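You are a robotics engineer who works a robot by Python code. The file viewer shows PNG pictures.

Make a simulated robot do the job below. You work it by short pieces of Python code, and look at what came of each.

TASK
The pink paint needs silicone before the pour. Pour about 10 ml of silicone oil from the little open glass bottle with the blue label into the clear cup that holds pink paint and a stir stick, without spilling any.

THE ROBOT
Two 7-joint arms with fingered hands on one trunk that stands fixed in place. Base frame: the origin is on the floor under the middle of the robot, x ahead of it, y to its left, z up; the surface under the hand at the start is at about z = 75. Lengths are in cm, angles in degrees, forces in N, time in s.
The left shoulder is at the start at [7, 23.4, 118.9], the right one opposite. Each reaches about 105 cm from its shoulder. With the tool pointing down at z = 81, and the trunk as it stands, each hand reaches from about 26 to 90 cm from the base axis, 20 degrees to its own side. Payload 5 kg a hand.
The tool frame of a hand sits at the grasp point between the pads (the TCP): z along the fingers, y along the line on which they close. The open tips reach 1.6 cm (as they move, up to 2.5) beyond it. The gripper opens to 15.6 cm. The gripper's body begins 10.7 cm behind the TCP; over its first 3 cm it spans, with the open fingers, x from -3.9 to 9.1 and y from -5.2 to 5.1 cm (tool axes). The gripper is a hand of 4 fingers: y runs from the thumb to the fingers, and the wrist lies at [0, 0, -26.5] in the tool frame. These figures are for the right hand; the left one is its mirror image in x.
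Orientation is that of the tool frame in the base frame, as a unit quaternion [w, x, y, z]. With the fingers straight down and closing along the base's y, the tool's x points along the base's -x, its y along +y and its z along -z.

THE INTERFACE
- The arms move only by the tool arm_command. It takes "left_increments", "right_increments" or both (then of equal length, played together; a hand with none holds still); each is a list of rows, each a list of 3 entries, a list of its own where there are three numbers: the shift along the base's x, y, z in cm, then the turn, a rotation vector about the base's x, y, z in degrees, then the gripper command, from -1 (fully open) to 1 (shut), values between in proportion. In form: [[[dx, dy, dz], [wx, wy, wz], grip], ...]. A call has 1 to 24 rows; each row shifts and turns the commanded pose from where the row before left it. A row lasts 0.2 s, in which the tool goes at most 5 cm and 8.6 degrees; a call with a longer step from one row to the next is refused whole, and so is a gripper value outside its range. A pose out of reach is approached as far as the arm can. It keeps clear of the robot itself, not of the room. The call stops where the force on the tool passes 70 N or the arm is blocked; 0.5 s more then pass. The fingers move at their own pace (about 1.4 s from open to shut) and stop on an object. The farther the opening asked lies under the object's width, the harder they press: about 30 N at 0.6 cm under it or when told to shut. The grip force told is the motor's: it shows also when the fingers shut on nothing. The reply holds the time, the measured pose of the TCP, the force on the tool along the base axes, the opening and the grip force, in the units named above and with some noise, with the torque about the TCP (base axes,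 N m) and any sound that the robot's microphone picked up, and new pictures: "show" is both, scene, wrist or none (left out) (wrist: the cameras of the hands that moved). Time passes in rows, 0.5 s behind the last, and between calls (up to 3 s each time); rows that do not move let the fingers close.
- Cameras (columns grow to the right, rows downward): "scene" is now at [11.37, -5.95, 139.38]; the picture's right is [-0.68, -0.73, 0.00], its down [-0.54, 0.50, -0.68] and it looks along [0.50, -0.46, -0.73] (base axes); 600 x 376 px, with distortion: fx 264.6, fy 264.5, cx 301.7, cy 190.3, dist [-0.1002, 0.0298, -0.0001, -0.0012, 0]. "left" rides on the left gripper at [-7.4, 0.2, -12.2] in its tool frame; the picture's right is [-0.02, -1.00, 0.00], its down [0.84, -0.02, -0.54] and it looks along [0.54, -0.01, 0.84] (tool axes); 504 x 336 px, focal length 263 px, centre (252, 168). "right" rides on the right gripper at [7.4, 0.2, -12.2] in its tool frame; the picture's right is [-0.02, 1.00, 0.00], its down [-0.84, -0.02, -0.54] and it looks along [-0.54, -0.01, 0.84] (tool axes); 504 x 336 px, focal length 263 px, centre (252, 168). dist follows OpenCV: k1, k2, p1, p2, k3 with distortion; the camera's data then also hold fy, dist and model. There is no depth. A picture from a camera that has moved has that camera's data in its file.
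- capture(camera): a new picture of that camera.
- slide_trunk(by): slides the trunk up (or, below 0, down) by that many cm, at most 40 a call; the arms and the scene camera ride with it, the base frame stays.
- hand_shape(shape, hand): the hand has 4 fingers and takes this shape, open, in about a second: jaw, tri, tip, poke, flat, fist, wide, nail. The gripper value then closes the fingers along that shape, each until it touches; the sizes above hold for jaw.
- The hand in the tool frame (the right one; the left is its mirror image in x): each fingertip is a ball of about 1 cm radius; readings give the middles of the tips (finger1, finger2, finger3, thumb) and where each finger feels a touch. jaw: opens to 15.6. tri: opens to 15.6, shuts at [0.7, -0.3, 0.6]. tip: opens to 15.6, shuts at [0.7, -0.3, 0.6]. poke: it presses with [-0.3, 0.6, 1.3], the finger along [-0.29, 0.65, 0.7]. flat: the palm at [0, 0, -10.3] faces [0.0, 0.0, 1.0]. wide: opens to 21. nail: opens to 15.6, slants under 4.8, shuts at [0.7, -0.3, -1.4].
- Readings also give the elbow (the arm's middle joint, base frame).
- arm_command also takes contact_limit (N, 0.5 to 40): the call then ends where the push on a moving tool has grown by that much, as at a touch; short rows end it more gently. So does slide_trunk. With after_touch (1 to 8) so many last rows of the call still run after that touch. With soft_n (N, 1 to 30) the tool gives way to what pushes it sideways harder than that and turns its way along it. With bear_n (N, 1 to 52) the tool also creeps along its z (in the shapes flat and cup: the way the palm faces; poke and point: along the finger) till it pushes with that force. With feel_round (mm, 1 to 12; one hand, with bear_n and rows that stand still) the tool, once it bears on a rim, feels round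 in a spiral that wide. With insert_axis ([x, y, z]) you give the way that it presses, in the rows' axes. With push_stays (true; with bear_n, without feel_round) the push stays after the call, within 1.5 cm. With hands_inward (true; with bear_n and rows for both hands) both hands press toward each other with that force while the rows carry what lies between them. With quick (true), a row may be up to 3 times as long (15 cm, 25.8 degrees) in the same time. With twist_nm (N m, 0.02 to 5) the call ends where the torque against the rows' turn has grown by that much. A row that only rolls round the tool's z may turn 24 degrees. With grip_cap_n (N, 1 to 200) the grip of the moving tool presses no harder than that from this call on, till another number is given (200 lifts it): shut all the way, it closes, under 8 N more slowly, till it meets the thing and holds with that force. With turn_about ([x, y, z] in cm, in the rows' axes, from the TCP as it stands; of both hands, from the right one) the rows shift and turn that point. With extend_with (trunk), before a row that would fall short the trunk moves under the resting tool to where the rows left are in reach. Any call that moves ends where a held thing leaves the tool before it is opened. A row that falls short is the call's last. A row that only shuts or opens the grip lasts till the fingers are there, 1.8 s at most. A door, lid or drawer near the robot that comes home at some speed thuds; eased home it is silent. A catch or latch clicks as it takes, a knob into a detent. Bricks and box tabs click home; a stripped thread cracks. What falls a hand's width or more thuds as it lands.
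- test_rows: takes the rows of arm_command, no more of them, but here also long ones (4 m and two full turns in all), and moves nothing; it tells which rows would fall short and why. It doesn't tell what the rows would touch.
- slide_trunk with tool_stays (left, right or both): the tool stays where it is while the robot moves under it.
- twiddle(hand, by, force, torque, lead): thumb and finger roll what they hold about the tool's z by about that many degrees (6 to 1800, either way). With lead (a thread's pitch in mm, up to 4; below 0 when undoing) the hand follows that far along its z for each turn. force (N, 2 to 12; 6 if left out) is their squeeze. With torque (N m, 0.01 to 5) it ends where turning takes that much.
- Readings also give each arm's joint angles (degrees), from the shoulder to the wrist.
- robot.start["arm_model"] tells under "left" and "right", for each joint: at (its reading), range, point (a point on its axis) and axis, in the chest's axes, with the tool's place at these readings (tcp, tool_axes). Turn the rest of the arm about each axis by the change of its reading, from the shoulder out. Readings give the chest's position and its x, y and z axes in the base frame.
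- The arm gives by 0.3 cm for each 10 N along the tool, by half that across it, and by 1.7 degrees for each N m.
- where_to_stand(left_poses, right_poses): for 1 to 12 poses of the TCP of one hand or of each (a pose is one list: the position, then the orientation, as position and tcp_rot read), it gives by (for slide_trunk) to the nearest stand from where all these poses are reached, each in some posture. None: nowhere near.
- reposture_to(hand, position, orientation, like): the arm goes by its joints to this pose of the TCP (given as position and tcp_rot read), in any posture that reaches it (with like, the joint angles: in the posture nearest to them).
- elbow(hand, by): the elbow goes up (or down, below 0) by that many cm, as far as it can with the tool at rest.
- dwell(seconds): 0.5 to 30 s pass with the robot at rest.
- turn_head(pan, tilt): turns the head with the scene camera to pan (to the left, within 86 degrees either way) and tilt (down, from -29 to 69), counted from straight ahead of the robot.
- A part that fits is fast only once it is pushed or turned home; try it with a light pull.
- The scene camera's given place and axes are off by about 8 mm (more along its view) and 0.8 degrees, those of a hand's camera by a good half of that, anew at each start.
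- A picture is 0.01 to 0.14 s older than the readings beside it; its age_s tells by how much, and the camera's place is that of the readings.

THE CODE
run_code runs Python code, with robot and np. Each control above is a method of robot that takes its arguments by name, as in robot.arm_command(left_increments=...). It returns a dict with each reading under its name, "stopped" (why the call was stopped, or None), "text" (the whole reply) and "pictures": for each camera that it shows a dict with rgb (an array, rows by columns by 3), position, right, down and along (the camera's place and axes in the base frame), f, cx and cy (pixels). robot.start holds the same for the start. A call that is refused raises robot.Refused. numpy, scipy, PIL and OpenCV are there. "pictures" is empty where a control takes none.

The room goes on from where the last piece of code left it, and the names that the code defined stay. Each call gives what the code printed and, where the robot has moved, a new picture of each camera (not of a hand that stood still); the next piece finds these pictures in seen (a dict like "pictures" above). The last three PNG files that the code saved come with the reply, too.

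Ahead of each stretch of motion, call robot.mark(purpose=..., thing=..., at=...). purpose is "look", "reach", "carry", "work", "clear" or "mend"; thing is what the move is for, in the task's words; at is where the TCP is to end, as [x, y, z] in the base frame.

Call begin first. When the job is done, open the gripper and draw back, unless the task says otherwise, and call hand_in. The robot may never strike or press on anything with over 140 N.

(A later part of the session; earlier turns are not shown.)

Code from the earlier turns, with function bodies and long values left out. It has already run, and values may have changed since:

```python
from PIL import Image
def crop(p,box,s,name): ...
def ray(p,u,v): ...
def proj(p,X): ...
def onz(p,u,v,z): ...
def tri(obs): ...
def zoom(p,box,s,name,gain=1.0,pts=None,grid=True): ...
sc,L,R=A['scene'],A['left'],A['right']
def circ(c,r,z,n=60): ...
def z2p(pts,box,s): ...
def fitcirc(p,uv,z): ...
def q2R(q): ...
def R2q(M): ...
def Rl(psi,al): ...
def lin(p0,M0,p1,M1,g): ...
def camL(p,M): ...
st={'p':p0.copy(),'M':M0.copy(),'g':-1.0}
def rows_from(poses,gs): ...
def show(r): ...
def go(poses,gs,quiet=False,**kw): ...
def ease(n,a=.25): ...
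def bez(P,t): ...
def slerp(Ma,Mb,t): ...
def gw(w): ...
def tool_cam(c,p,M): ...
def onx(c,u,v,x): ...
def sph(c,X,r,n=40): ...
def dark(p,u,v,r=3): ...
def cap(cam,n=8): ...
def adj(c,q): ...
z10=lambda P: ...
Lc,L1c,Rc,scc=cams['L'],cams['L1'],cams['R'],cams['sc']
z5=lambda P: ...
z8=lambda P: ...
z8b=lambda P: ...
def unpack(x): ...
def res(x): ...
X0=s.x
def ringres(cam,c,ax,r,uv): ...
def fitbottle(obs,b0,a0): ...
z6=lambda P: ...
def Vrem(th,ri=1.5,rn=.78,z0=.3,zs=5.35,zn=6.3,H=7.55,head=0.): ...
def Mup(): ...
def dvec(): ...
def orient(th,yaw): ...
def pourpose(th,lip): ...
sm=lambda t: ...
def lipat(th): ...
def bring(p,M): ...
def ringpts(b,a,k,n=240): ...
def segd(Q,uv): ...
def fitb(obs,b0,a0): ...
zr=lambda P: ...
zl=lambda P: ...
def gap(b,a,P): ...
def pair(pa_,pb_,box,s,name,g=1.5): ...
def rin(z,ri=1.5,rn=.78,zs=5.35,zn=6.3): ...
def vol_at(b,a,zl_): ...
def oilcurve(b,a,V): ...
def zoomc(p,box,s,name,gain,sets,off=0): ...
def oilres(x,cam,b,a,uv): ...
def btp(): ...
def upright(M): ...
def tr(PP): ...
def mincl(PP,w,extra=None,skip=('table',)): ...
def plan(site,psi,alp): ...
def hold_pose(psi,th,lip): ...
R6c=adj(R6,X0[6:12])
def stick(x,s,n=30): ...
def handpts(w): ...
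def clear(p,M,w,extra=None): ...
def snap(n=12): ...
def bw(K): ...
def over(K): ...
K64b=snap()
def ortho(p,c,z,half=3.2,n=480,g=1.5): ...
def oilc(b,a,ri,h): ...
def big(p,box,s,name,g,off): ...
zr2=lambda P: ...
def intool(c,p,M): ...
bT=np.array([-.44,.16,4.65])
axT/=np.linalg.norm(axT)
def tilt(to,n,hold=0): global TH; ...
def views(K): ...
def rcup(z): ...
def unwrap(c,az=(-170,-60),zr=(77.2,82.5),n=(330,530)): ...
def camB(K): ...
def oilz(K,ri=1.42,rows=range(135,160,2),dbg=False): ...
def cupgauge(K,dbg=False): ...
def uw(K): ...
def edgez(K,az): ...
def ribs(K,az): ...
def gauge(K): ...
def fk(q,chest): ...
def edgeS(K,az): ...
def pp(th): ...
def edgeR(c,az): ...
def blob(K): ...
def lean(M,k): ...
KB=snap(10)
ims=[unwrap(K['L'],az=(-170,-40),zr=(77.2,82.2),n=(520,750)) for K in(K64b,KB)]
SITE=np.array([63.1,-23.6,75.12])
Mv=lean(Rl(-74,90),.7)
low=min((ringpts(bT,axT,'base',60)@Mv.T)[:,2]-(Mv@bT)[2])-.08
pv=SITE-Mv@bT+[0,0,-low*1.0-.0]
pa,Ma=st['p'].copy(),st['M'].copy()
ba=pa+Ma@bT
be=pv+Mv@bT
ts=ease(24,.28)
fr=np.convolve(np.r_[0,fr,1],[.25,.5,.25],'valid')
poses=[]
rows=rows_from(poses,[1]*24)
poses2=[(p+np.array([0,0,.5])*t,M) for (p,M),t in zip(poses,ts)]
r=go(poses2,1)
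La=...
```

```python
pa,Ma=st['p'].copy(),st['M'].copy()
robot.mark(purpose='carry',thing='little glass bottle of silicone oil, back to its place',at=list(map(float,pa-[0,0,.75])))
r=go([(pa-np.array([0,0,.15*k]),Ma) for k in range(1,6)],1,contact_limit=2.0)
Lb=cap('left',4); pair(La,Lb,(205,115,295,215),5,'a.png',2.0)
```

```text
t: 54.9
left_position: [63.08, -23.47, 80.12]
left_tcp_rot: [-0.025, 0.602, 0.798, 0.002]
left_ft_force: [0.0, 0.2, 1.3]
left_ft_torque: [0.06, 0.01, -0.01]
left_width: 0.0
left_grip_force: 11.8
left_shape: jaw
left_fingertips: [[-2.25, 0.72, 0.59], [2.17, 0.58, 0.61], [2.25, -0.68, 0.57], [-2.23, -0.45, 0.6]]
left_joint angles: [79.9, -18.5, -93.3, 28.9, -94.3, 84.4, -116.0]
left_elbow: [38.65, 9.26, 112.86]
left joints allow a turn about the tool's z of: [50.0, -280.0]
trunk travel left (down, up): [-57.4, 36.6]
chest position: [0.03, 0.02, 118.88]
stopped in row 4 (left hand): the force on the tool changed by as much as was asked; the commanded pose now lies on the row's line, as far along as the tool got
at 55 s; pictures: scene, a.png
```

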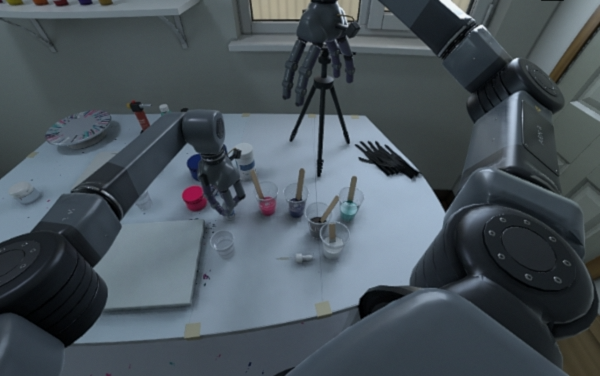

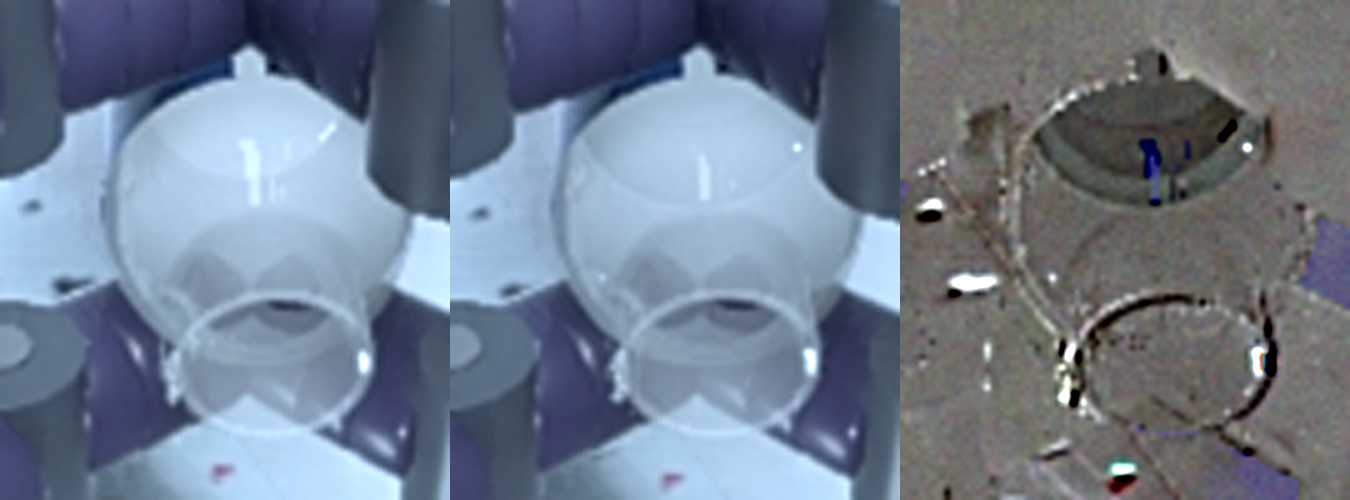

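```python
pa,Ma=st['p'].copy(),st['M'].copy(); pe=pa+np.array([-4,13,20])
ts=ease(13,.3)
poses=[(pa,Ma)]*3+[(bez([pa,pa+[0,0,9],pa+[0,0,15],pe],t),Ma) for t in ts]
gs=[gw(1.2),gw(2.6),gw(3.2)]+[gw(3.2)+(-1-gw(3.2))*sm((p[2]-pa[2]-7)/11) for p,M in poses[3:]]
for (p,M),g in zip(poses,gs): print(p-pa,round(7.8*(1-g),1),clear(p,M,7.8*(1-g)))
t=robot.test_rows(left_increments=rows_from(poses,gs))['text']; print(t)
if t.startswith('every'):
    robot.mark(purpose='clear',thing='little glass bottle of silicone oil',at=list(map(float,pe)))
    r=go(poses,gs)
    KE=snap(10)
    zoomc(KE['L'],(0,0,504,336),2,'a.png',1.6,[]); pair(sc,KE['S'],(170,135,370,275),3,'b.png',1.5); pair(R,KE['R'],(290,0,504,150),3,'c.png',1.3)
```

```text
[0. 0. 0.] 1.2 {'pinkcup': 1.7, 'table': 3.6, 'stick': 2.2}
[0. 0. 0.] 2.6 {'pinkjar': 3.9, 'pinkcup': 1.5, 'table': 3.6, 'stick': 2.2}
[0. 0. 0.] 3.2 {'pinkjar': 3.7, 'pinkcup': 1.4, 'table': 3.6, 'stick': 2.2}
[-0.    0.    0.38] 3.2 {'pinkjar': 3.8, 'pinkcup': 1.4, 'table': 3.9, 'stick': 2.4}
[-0.    0.    1.49] 3.2 {'pinkcup': 1.7, 'stick': 3.2}
[-0.01  0.03  3.28] 3.2 {'pinkcup': 2.0, 'stick': 3.4}
[-0.05  0.15  5.65] 3.2 {'pinkcup': 3.1, 'stick': 3.6}
[-0.15  0.49  8.11] 3.6 {}
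[-0.35  1.15 10.41] 6.0 {}
[-0.68  2.22 12.55] 9.5 {}
[-1.18  3.82 14.56] 12.7 {}
[-1.86  6.04 16.44] 14.9 {}
[-2.66  8.66 18.05] 15.6 {}
[-3.36 10.92 19.15] 15.6 {}
[-3.83 12.46 19.79] 15.6 {}
[-4. 13. 20.] 15.6 {}
every row is in reach
left fingertips at the last pose, as now bent (base frame): [[60.3, -12.3, 99.4], [59.0, -8.1, 99.6], [57.8, -8.5, 99.6], [59.2, -12.8, 99.4]]
t: 59.5
left_position: [59.16, -10.38, 100.22]
left_tcp_rot: [-0.022, 0.602, 0.798, 0.0]
left_ft_force: [1.1, 0.0, -0.3]
left_ft_torque: [0.01, -0.01, -0.01]
left_width: 15.43
left_grip_force: 0.1
left_shape: jaw
left_fingertips: [[-2.24, 8.8, 0.61], [2.2, 8.67, 0.65], [2.16, -8.79, 0.59], [-2.23, -8.82, 0.63]]
left_joint angles: [94.0, 11.1, -85.0, 70.6, -87.3, 99.2, -104.1]
left_elbow: [41.99, 26.94, 121.6]
left joints allow a turn about the tool's z of: [60.0, -270.0]
trunk travel left (down, up): [-57.4, 36.6]
chest position: [0.04, 0.02, 118.88]
at 60 s; pictures: scene, left, a.png, b.png, c.png
```

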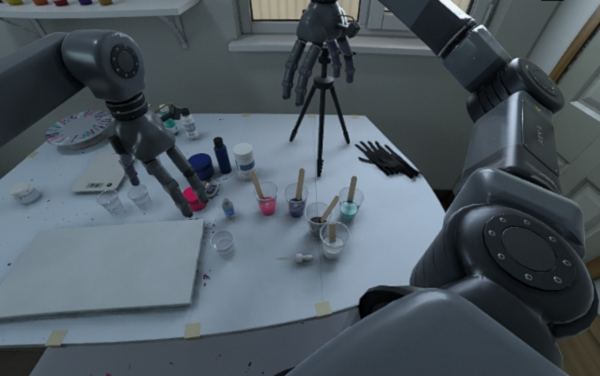

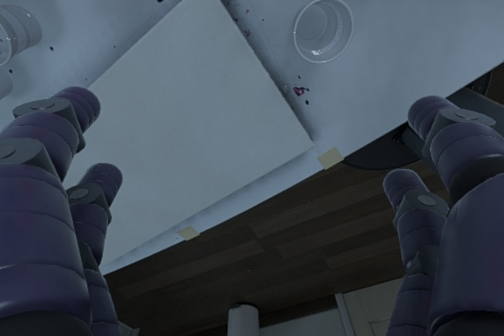

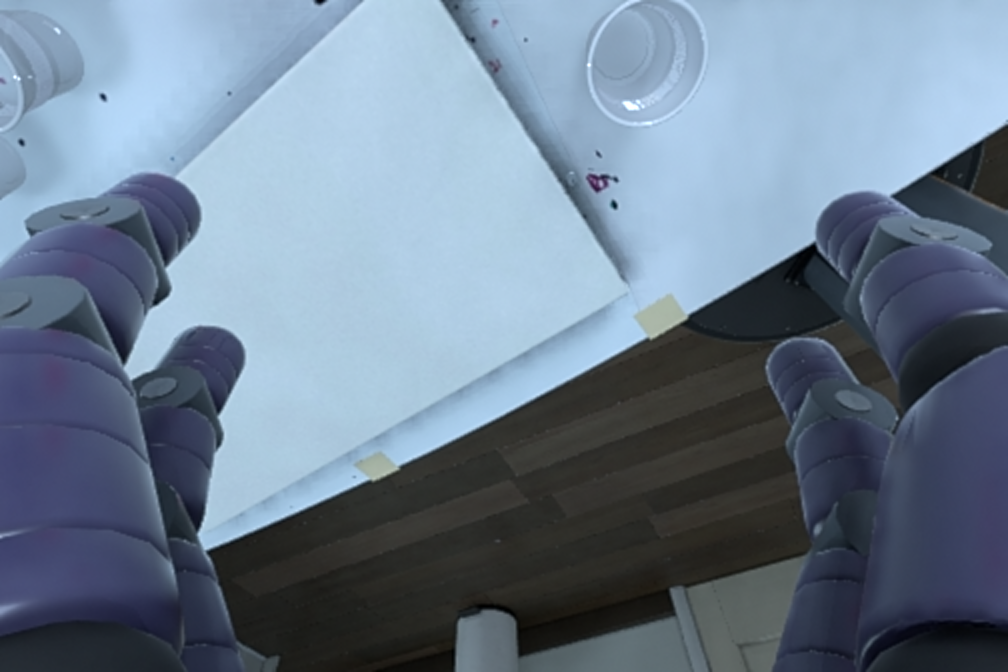

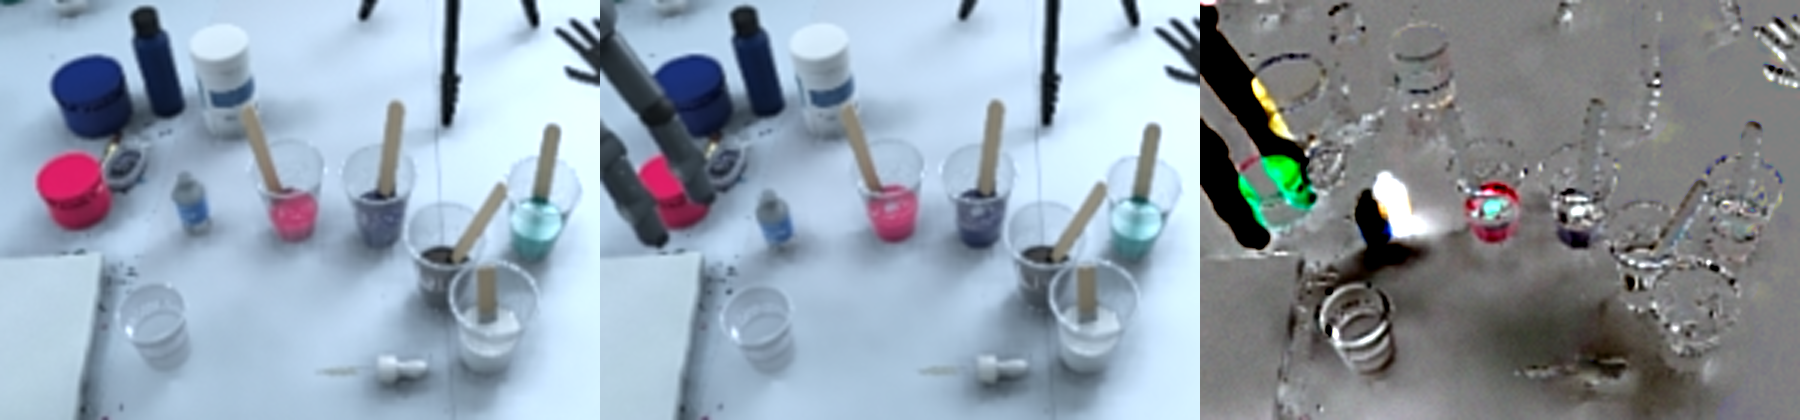

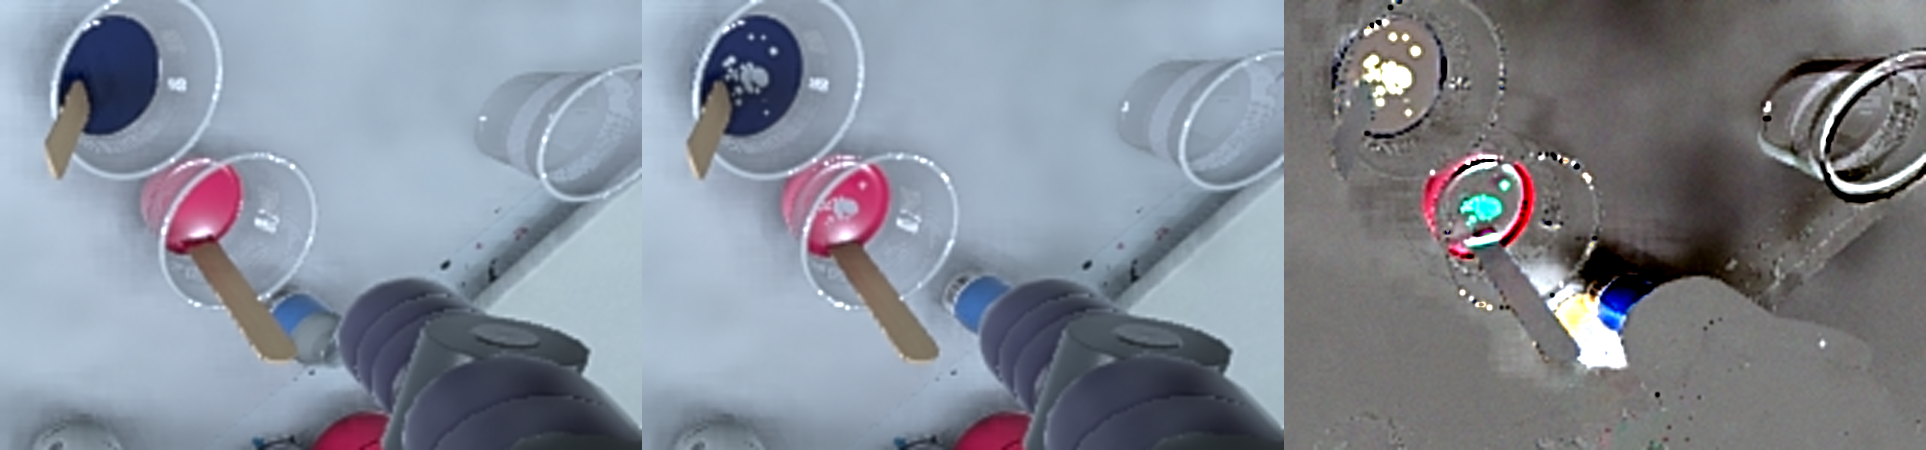

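```python
for az in((40,50),(60,70),(80,90),(100,110),(120,130)): print(az,edgeR(R6c if az[0]>50 else Rc,az),edgeR(KE['R'],az))
G=onz(KE['L'],286,90,75.1); print(G)
Image.fromarray(np.hstack([ortho(Lc,G,75.1,4,500,1.8),ortho(KE['L'],G,75.1,4,500,1.6),ortho(La if False else adj(La,X0[:6]),G,75.1,4,500,1.8)])).save('a.png')
Image.fromarray(np.hstack([ortho(Rc,[56,-27],75.1,10,600,1.4),ortho(KE['R'],[56,-27],75.1,10,600,1.4),ortho(KE['S'],[56,-27],75.1,10,600,1.6)])).save('b.png')
print(fitcirc(KE['L'],z2p([(588,65),(600,105),(640,125),(685,105),(707,55),(695,12),(612,15)],(0,0),2),82))
```

```text
(40, 50) 77.73 78.5
(60, 70) 78.02 78.54
(80, 90) 78.02 78.55
(100, 110) 78.02 78.58
(120, 130) 78.02 78.54
[52.47 -7.06 75.1 ]
(array([ 52.77, -15.83,   3.03]), np.float64(0.0537430917654067))
at 60 s; pictures: a.png, b.png
```

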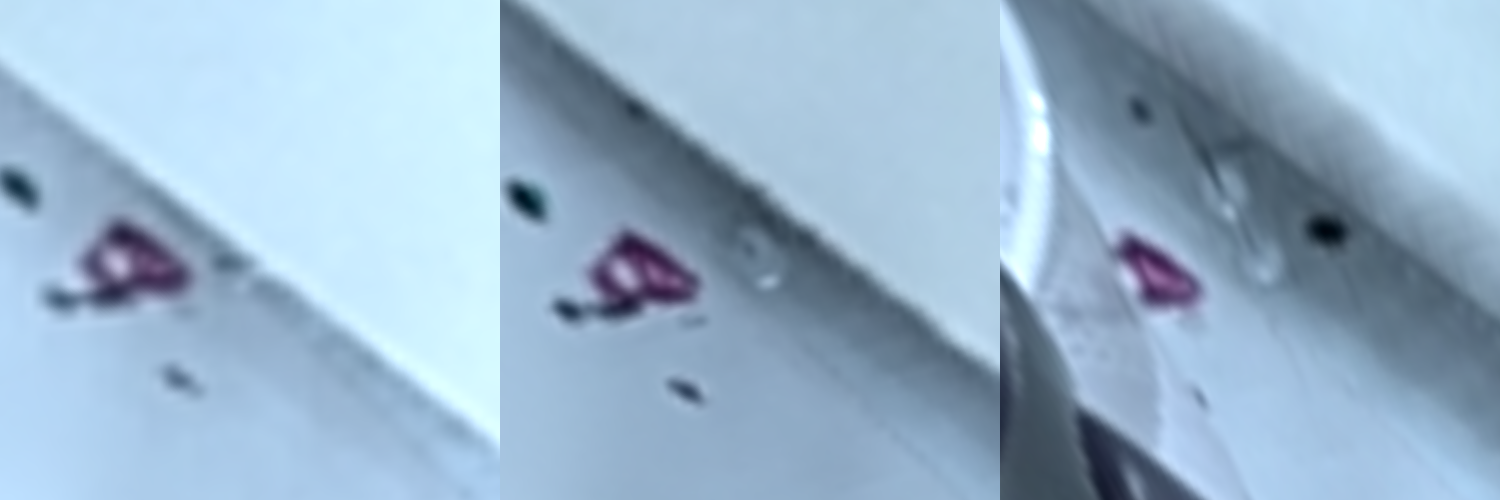

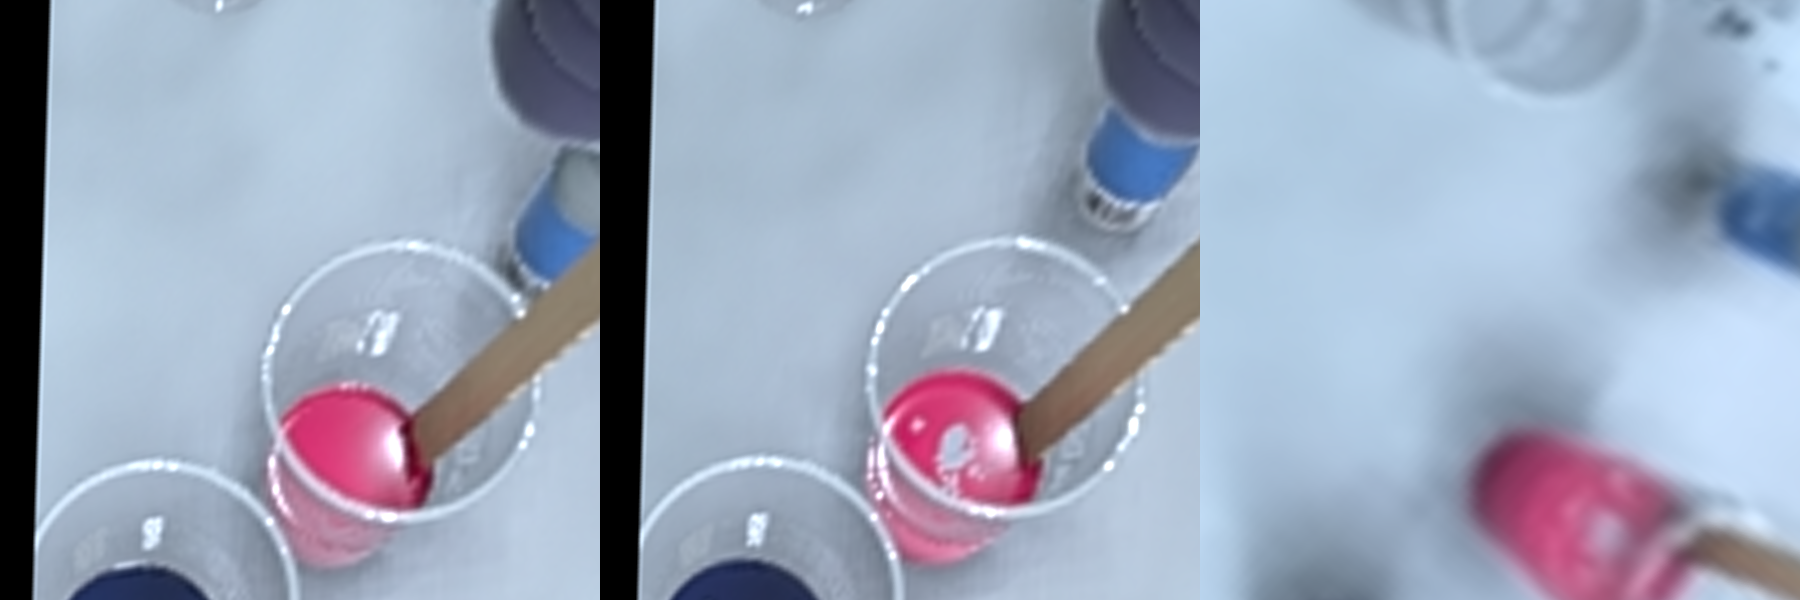

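Request:
hand_in()

```text
Handed in.
```

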